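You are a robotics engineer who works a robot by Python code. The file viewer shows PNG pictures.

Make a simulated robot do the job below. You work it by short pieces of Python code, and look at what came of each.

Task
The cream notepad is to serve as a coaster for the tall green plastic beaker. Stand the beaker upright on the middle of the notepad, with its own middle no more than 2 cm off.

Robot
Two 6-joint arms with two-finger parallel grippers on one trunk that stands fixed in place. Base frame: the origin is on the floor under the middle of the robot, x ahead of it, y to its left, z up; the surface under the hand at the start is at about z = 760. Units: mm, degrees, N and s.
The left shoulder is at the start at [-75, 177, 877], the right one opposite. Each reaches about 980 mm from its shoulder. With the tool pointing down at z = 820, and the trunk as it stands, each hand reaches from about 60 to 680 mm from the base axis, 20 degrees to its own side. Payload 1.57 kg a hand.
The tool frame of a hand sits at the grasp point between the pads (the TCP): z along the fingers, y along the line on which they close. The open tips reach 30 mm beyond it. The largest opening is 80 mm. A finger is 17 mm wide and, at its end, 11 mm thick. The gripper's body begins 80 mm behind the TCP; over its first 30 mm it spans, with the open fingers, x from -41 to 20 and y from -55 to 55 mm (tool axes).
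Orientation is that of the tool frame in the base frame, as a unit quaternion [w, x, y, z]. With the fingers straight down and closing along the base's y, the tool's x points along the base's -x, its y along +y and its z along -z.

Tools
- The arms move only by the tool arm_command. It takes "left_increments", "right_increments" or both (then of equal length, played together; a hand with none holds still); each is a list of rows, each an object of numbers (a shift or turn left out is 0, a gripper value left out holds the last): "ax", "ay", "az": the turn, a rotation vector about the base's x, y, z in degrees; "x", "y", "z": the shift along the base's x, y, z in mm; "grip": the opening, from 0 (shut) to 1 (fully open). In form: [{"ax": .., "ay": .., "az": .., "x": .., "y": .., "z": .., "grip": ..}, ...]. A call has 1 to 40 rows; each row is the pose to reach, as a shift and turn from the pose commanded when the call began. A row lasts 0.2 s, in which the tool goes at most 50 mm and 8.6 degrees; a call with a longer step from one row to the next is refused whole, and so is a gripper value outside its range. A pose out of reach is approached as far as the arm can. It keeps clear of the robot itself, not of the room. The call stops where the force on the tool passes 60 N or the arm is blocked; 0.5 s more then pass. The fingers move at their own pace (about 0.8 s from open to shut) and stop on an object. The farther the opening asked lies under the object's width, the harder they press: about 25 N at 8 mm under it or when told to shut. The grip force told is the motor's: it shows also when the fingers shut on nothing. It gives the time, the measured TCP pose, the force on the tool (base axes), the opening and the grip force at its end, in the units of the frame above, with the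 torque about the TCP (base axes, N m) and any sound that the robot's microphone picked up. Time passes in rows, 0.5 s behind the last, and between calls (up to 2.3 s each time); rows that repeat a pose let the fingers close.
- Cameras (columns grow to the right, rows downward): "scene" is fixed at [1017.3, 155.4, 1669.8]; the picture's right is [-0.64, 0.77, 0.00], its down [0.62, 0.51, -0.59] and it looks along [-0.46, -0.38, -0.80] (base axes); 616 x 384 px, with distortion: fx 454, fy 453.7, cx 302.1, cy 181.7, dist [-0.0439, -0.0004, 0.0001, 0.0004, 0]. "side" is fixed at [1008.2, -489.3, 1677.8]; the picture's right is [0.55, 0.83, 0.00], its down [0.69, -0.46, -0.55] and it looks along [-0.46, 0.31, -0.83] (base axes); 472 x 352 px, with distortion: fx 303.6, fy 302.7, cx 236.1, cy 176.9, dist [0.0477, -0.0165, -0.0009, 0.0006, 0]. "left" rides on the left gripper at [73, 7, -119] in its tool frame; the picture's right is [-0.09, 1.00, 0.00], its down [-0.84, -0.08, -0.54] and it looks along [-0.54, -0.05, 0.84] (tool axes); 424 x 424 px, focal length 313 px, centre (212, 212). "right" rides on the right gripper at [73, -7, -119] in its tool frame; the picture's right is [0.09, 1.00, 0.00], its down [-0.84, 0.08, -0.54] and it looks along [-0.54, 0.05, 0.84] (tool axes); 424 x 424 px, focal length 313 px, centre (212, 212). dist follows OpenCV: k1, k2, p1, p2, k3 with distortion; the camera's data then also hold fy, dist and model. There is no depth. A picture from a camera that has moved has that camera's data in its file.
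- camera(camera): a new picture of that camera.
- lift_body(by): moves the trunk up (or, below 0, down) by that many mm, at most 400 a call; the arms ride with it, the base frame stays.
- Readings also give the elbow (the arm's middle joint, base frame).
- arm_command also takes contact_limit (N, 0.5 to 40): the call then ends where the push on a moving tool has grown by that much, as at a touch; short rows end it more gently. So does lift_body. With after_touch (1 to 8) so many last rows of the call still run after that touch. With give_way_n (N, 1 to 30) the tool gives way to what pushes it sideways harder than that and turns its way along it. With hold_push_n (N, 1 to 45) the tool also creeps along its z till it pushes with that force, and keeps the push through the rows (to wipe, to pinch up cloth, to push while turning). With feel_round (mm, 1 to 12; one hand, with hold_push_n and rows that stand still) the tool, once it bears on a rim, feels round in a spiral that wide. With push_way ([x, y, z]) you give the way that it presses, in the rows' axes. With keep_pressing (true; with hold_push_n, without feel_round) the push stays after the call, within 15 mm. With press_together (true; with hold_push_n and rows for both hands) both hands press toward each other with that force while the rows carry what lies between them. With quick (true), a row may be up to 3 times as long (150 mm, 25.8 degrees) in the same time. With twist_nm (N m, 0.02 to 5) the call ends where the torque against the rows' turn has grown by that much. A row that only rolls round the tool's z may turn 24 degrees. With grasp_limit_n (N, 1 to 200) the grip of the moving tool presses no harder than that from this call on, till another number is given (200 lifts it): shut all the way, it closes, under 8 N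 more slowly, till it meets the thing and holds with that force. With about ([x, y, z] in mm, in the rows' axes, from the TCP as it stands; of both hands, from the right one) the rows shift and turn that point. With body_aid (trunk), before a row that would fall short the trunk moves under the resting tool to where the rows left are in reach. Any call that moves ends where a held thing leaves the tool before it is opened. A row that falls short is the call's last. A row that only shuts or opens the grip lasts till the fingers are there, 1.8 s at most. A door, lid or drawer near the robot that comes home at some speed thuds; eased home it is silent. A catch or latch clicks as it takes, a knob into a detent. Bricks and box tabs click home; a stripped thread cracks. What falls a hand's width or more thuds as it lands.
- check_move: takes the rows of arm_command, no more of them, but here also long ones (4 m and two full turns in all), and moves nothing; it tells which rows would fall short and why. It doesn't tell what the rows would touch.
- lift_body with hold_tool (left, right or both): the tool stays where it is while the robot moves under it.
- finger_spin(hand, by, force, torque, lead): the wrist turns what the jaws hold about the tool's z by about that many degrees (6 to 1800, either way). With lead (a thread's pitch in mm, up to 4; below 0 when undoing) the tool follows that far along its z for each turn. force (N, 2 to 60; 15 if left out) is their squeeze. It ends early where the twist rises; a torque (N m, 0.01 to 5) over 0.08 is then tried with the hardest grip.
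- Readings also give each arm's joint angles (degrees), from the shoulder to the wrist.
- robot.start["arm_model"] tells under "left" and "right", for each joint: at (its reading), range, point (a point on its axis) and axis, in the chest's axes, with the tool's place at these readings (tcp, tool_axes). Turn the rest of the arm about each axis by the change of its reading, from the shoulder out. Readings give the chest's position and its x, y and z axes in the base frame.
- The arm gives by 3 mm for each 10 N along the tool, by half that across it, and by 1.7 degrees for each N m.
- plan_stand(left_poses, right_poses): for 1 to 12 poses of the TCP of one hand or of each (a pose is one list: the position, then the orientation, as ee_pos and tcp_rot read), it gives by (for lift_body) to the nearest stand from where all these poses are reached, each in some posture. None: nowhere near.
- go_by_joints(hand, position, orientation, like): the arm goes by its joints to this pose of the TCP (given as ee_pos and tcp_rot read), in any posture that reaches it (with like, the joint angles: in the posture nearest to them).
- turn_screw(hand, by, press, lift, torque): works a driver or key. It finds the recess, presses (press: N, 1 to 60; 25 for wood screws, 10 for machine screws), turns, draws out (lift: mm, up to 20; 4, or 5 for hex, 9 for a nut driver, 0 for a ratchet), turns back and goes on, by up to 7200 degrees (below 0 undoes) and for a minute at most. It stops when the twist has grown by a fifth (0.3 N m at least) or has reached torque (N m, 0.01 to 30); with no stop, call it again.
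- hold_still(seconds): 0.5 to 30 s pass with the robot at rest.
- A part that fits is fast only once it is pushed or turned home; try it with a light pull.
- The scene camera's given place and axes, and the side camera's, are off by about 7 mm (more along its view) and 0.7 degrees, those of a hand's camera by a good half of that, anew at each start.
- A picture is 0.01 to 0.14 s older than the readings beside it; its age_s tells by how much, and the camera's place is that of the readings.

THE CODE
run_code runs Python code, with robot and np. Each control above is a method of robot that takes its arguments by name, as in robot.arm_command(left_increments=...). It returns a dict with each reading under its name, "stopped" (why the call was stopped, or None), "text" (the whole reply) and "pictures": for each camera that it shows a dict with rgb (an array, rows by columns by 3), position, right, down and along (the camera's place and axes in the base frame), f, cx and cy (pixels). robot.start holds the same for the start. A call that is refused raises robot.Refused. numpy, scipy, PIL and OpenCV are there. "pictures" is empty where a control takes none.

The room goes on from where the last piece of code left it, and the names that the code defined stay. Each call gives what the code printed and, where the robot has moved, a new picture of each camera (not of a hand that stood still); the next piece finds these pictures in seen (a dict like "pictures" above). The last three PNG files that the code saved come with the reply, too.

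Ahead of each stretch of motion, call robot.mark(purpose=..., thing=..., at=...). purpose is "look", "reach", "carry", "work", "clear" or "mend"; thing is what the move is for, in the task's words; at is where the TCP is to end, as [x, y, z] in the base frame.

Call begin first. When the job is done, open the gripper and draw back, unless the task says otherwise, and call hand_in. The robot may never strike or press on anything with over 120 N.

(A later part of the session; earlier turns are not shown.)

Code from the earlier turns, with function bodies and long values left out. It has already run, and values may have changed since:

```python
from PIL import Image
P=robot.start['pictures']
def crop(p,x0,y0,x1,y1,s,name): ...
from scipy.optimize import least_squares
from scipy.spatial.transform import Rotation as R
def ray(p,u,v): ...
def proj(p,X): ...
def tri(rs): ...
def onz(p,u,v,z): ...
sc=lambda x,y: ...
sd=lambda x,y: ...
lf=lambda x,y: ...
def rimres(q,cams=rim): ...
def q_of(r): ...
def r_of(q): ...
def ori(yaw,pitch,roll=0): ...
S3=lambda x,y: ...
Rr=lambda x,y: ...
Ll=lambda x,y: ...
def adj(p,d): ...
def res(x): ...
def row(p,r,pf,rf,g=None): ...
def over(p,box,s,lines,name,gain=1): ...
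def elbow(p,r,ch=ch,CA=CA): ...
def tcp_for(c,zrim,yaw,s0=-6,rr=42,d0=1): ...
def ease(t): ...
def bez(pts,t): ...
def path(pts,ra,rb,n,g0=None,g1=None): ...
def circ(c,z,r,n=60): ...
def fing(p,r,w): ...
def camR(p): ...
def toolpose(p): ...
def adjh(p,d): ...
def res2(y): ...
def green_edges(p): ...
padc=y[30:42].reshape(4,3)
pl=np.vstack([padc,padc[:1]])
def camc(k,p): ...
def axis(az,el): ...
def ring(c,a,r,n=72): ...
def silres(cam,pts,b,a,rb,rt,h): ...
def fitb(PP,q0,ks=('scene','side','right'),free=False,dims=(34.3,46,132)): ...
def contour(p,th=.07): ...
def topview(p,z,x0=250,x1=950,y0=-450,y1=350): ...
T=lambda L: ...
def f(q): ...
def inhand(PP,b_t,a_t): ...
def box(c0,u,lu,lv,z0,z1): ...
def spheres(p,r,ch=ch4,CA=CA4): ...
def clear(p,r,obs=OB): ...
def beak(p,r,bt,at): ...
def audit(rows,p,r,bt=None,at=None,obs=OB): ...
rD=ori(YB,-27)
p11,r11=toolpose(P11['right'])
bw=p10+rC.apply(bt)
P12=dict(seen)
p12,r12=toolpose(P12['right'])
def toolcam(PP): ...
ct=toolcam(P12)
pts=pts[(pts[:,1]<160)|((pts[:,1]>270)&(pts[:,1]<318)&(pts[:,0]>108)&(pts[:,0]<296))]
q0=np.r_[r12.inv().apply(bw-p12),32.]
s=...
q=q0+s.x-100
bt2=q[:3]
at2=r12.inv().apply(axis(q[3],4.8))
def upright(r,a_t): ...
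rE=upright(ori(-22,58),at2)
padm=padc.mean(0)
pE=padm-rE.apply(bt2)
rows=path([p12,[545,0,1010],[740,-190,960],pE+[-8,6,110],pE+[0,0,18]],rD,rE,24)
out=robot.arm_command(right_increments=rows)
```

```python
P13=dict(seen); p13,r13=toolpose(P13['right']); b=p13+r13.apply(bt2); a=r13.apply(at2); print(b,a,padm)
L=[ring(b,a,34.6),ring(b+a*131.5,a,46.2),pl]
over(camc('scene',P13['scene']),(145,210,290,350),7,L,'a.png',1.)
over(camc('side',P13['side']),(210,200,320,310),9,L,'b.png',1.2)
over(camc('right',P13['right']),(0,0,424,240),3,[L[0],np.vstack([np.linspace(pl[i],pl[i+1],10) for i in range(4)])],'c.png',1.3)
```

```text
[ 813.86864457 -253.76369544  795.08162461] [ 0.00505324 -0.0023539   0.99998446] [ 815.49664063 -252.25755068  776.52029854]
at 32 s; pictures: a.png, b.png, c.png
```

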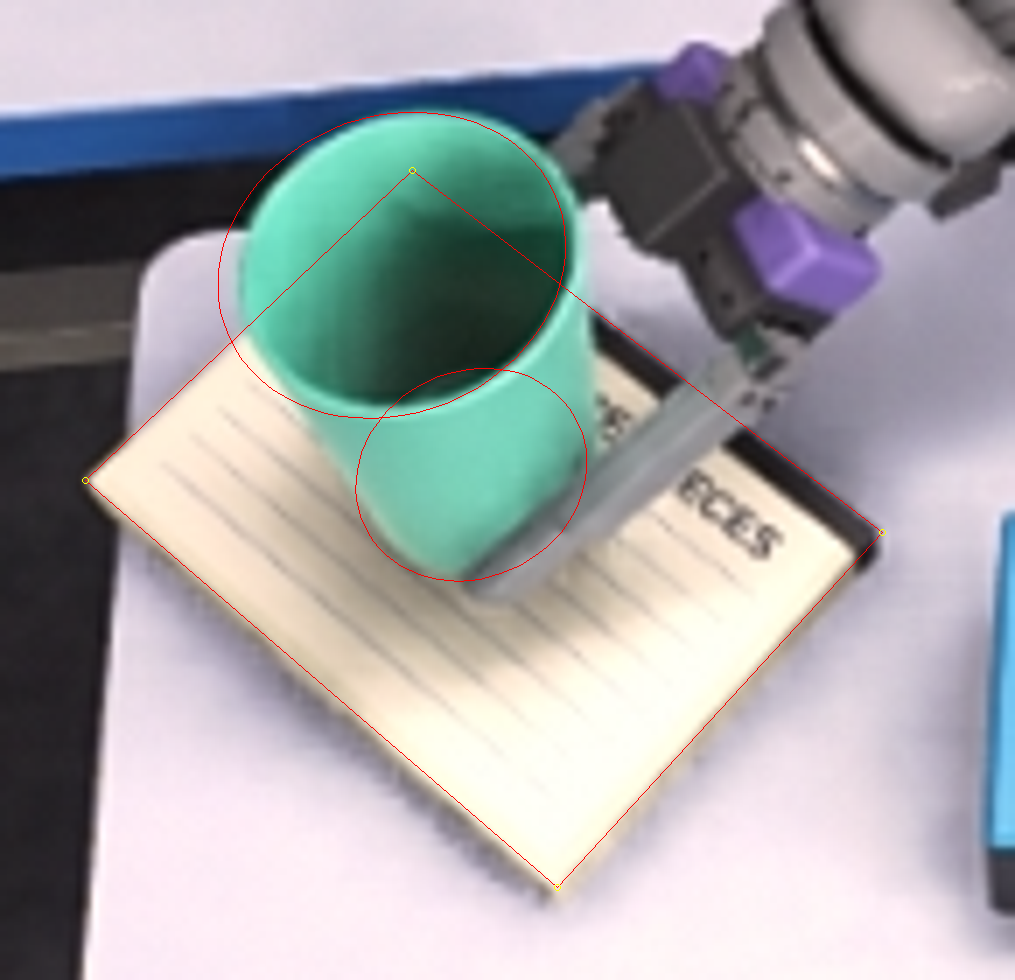

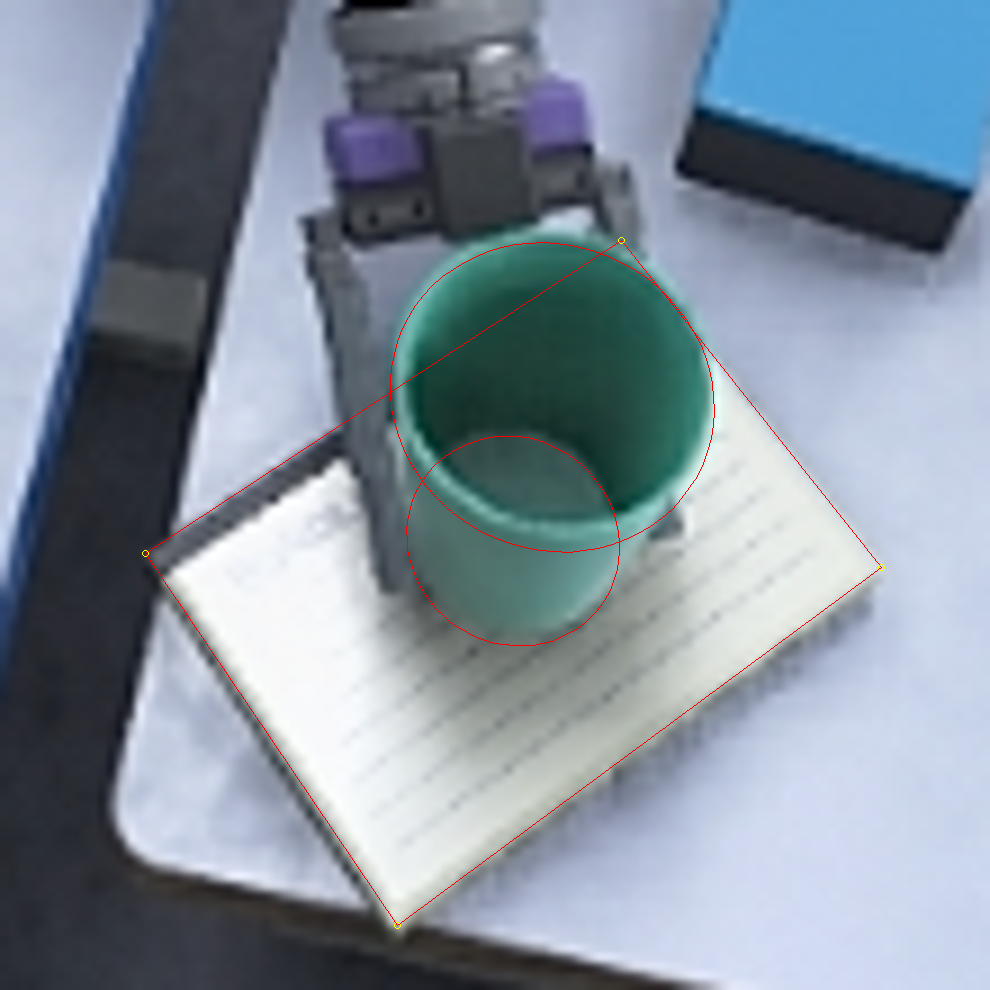

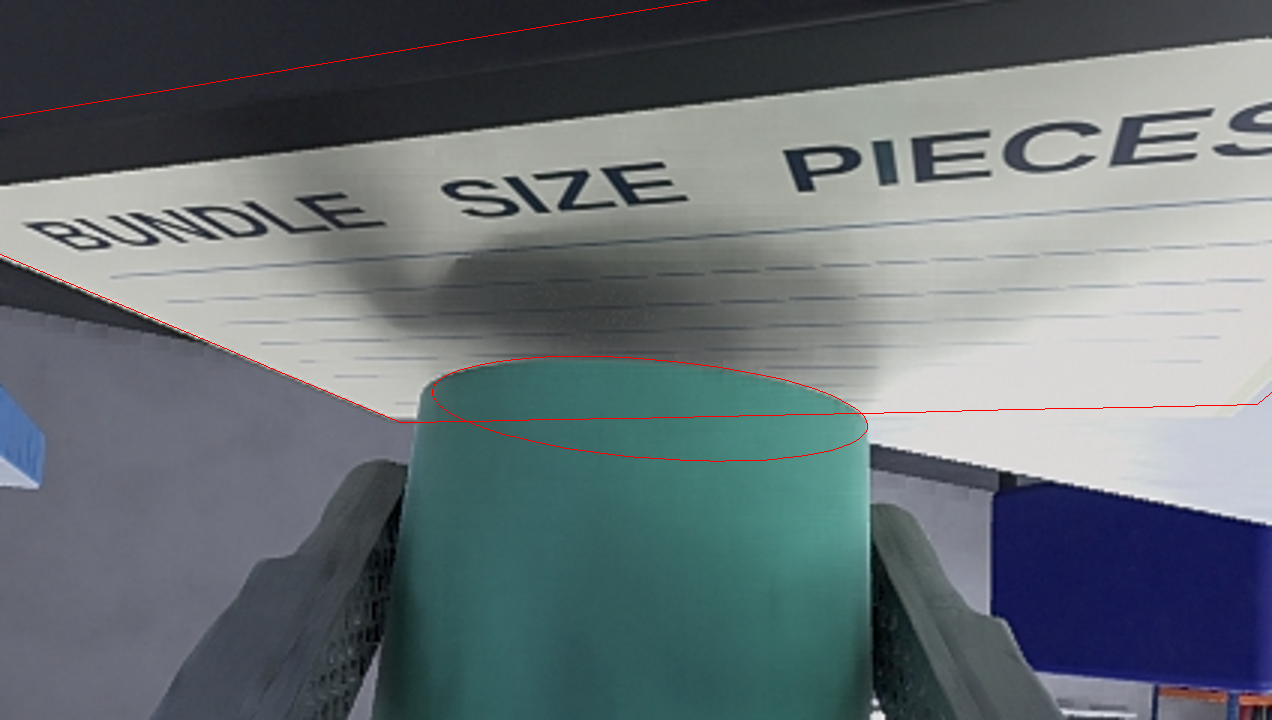

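```python
rows=[dict(x=6.0*min(1,z/11),y=-2.0*min(1,z/11),z=-float(z)) for z in (4,8,11,13.5,15.5,17,18.5,20,21.5,23,24.5,26,27.5)]
robot.mark(purpose="carry",thing="tall green plastic beaker",at=[807,-250,808])
out=robot.arm_command(right_increments=rows,contact_limit=3); print(out['text'])
```

```text
time: 34.4
left_ee_pos: [444.2, 194.9, 1232.7]
left_tcp_rot: [0.0, 0.0, 1.0, -0.001]
left_contact_force: [0.3, 0.1, 0.2]
left_wrist_torque: [-0.03, -0.01, -0.02]
left_width: 79.9
left_grip_force: 0.0
left_joint angles: [2.4, 7.8, 0.0, 65.4, 0.2, 84.1, -2.5]
left_elbow: [45.9, 178.2, 1362.2]
right_ee_pos: [806.5, -252.0, 808.8]
right_tcp_rot: [0.475, 0.165, 0.859, -0.092]
right_contact_force: [0.1, 0.1, 0.9]
right_wrist_torque: [-0.01, -0.01, -0.06]
right_width: 74.9
right_grip_force: 18.6
right_joint angles: [0.5, 65.5, 0.0, 123.5, -34.6, 33.0, 41.8]
right_elbow: [286.3, -181.1, 1136.3]
right joints allow a turn about the tool's z of: [130.0, -210.0]
trunk travel left (down, up): [-308.0, 20.0]
chest position: [-65.4, 1.1, 1031.2]
chest axes: [[0.9946, 0.0, -0.1034], [0.0, 1.0, 0.0], [0.1034, 0.0, 0.9946]]
stopped in row 9 (right hand): the force on the tool changed by as much as was asked; the commanded pose now lies on the row's line, as far along as the tool got
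at 34 s; pictures: scene, right, side
```

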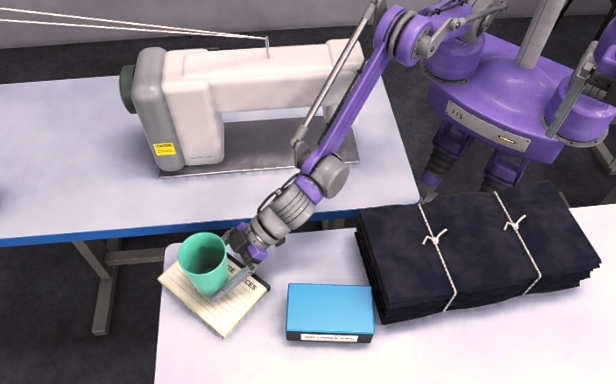

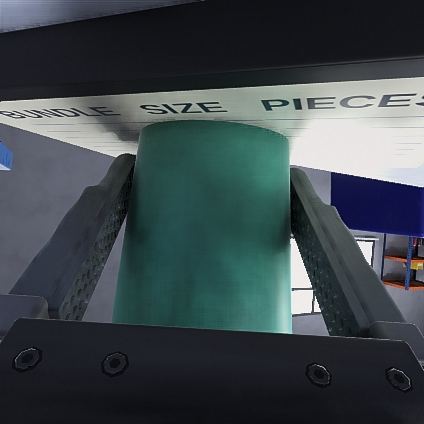

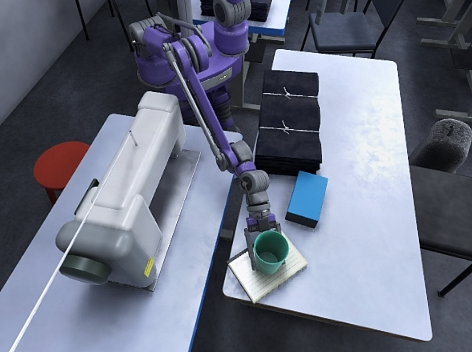

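```python
P14=dict(seen); p14,r14=toolpose(P14['right'])
back=-rE.apply([0,0,1]); end=p14+back*125+[0,0,70]
rows=[dict(x=0.,y=0.,z=0.,ax=0.,ay=0.,az=0.,grip=1.0)]+path([p14,p14+back*45-[0,0,5],p14+back*100,end],rE,rE,12,1,1)
audit(rows,p14,rE)
ok=min(min(clear(p14+[w['x'],w['y'],w['z']],rE)[0].values()) for w in rows)>25 and robot.check_move(right_increments=rows)['text'].startswith('every')
if ok:
    robot.mark(purpose="clear",thing="tall green plastic beaker",at=[float(v) for v in end])
    out=robot.arm_command(right_increments=rows); print(out['text'])
```

```text
[ 806. -251.  809.] {'machine': 36, 'pin': 150, 'bundle': 54, 'box': 60} 576 
[ 804. -250.  811.] {'machine': 37, 'pin': 150, 'bundle': 55, 'box': 59} 574 
[ 798. -248.  814.] {'machine': 39, 'pin': 151, 'bundle': 56, 'box': 59} 567 
[ 789. -244.  819.] {'machine': 42, 'pin': 155, 'bundle': 57, 'box': 59} 557 
[ 777. -240.  828.] {'machine': 48, 'pin': 158, 'bundle': 63, 'box': 63} 545 
[ 764. -234.  839.] {'machine': 52, 'pin': 162, 'bundle': 73, 'box': 71} 531 
[ 751. -229.  853.] {'machine': 57, 'pin': 166, 'bundle': 76, 'box': 85} 516 
[ 738. -224.  871.] {'machine': 62, 'pin': 168, 'bundle': 83, 'box': 102} 502 
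[ 727. -219.  890.] {'machine': 67, 'pin': 169, 'bundle': 85, 'box': 122} 490 
[ 718. -216.  910.] {'machine': 74, 'pin': 171, 'bundle': 84, 'box': 141} 482 
[ 712. -213.  928.] {'machine': 77, 'pin': 173, 'bundle': 89, 'box': 158} 476 
[ 709. -212.  941.] {'machine': 76, 'pin': 173, 'bundle': 95, 'box': 171} 474 
[ 708. -211.  946.] {'machine': 77, 'pin': 174, 'bundle': 97, 'box': 175} 473 
time: 37.6
left_ee_pos: [444.3, 194.9, 1232.8]
left_tcp_rot: [0.0, 0.0, 1.0, -0.001]
left_contact_force: [0.0, 0.7, 0.8]
left_wrist_torque: [-0.03, 0.0, -0.02]
left_width: 79.9
left_grip_force: 0.0
left_joint angles: [2.4, 7.8, 0.0, 65.4, 0.2, 84.1, -2.5]
left_elbow: [45.9, 178.2, 1362.2]
right_ee_pos: [708.9, -211.6, 946.2]
right_tcp_rot: [0.474, 0.166, 0.86, -0.093]
right_contact_force: [-0.3, -0.6, 0.0]
right_wrist_torque: [-0.02, 0.0, -0.02]
right_width: 80.1
right_grip_force: 0.0
right_joint angles: [-3.6, 36.8, 0.0, 124.8, -39.3, 35.4, 47.4]
right_elbow: [197.0, -164.8, 1278.4]
right joints allow a turn about the tool's z of: [120.0, -220.0]
trunk travel left (down, up): [-308.0, 20.0]
chest position: [-65.3, 1.1, 1031.2]
chest axes: [[0.9946, 0.0, -0.1034], [0.0, 1.0, 0.0], [0.1034, 0.0, 0.9946]]
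at 38 s; pictures: scene, right, side
```

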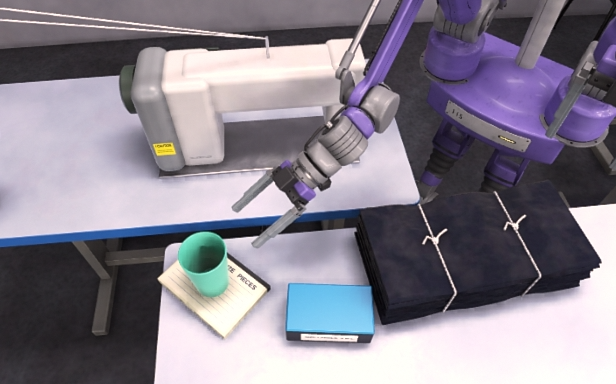

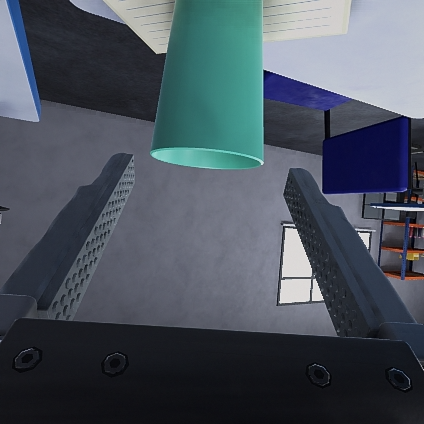

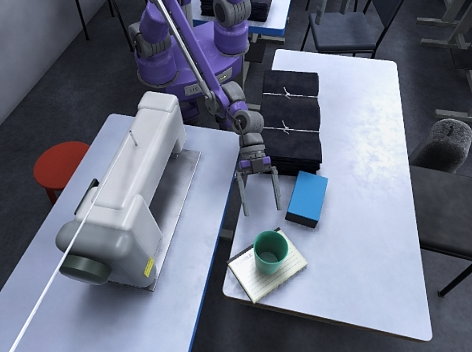

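```python
PF=dict(seen); cs=[]
for k in('scene','side','right'):
    c=camc(k,PF[k]); pts=contour(PF[k])
    s=least_squares(lambda e:silres(c,pts,padm+[e[0]-100,e[1]-100,0],np.array([0,0,1.]),34.5,46.1,131.5),[100.,100.],diff_step=1e-3,loss='cauchy'); print(k,'offset mm',(s.x-100).round(1),np.median(abs(s.fun)).round(2)); cs.append(s.x-100)
b=padm+[*np.mean(cs,0),0]; L=[circ(b,b[2],34.5),circ(b,b[2]+131.5,46.1),pl,padc[[0,2]],padc[[1,3]]]
over(camc('scene',PF['scene']),(145,210,290,350),6,L,'a.png',1.)
over(camc('side',PF['side']),(210,200,320,310),8,L,'b.png',1.2)
Image.fromarray((PF['scene']['rgb']//2+P['scene']['rgb']//2)).resize((1232,768),Image.BICUBIC).save('c.png')
```

```text
scene offset mm [ 0.2 -2.8] 0.33
side offset mm [ 2.7 -2. ] 0.36
right offset mm [ 5.6 -6.1] 0.75
at 38 s; pictures: a.png, b.png, c.png
```

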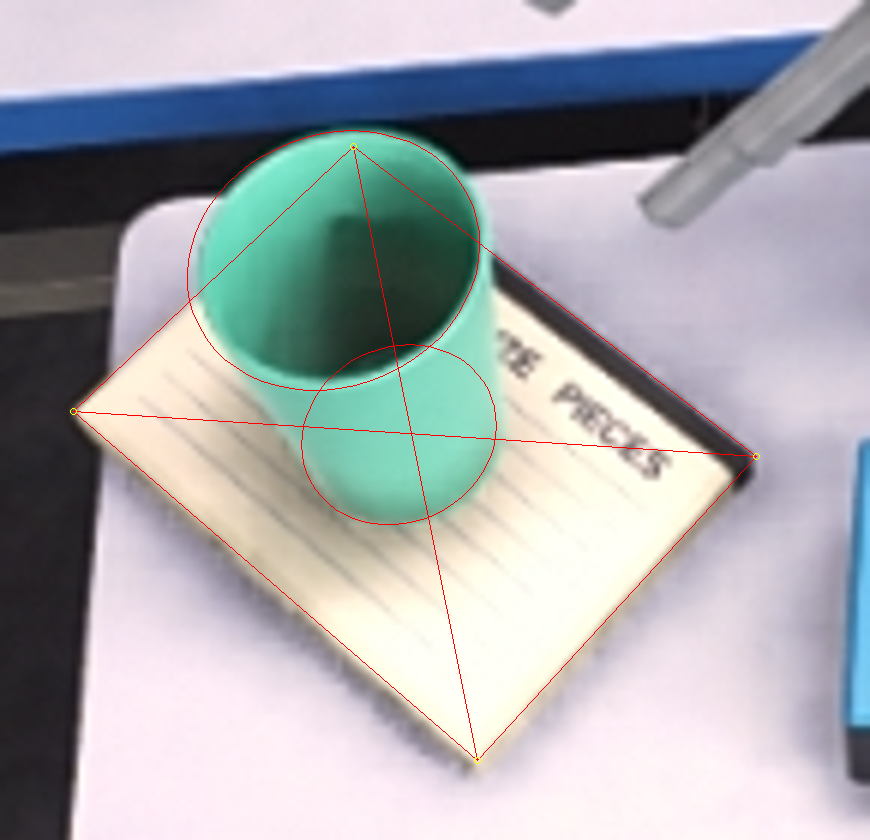

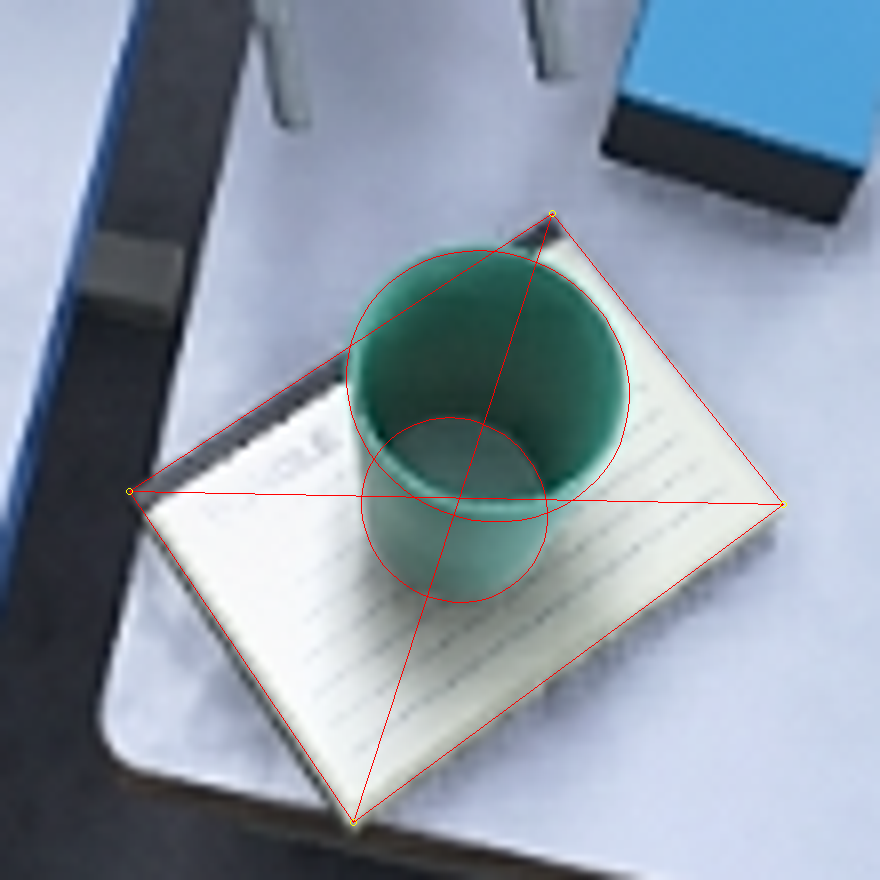

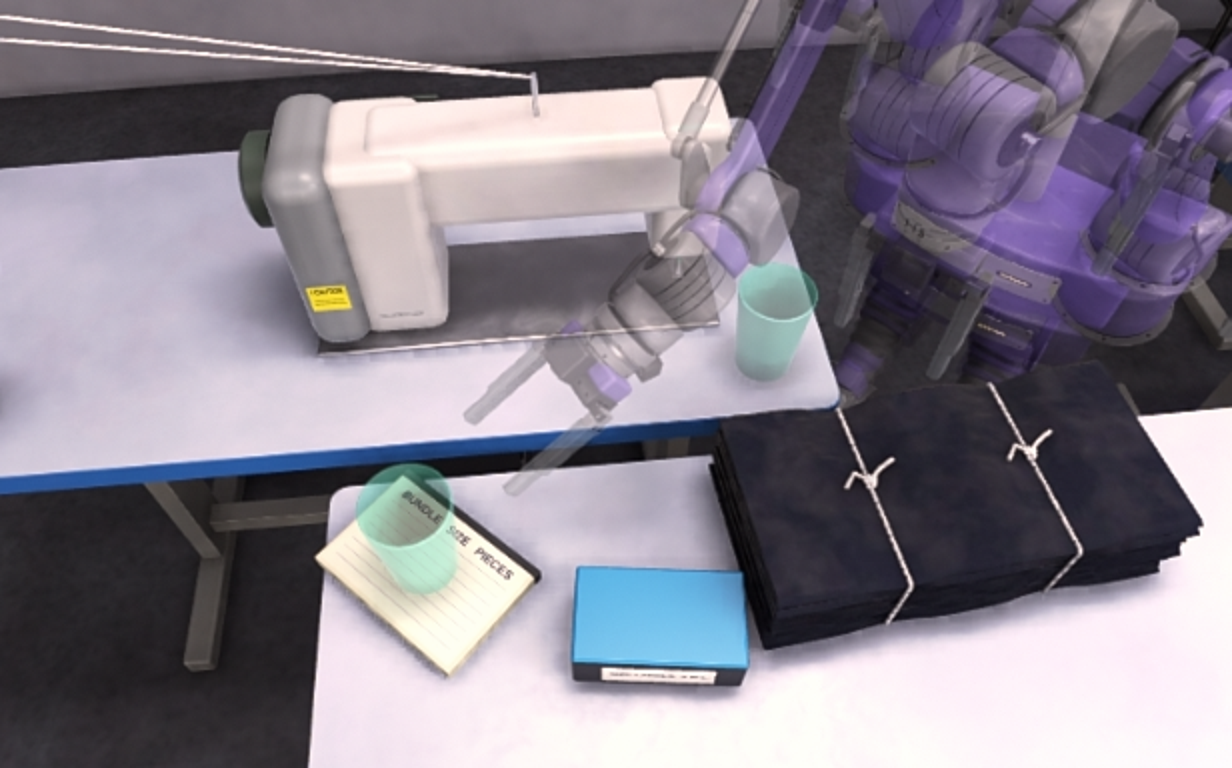

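Request:
hand_in()

```text
Handed in.
```

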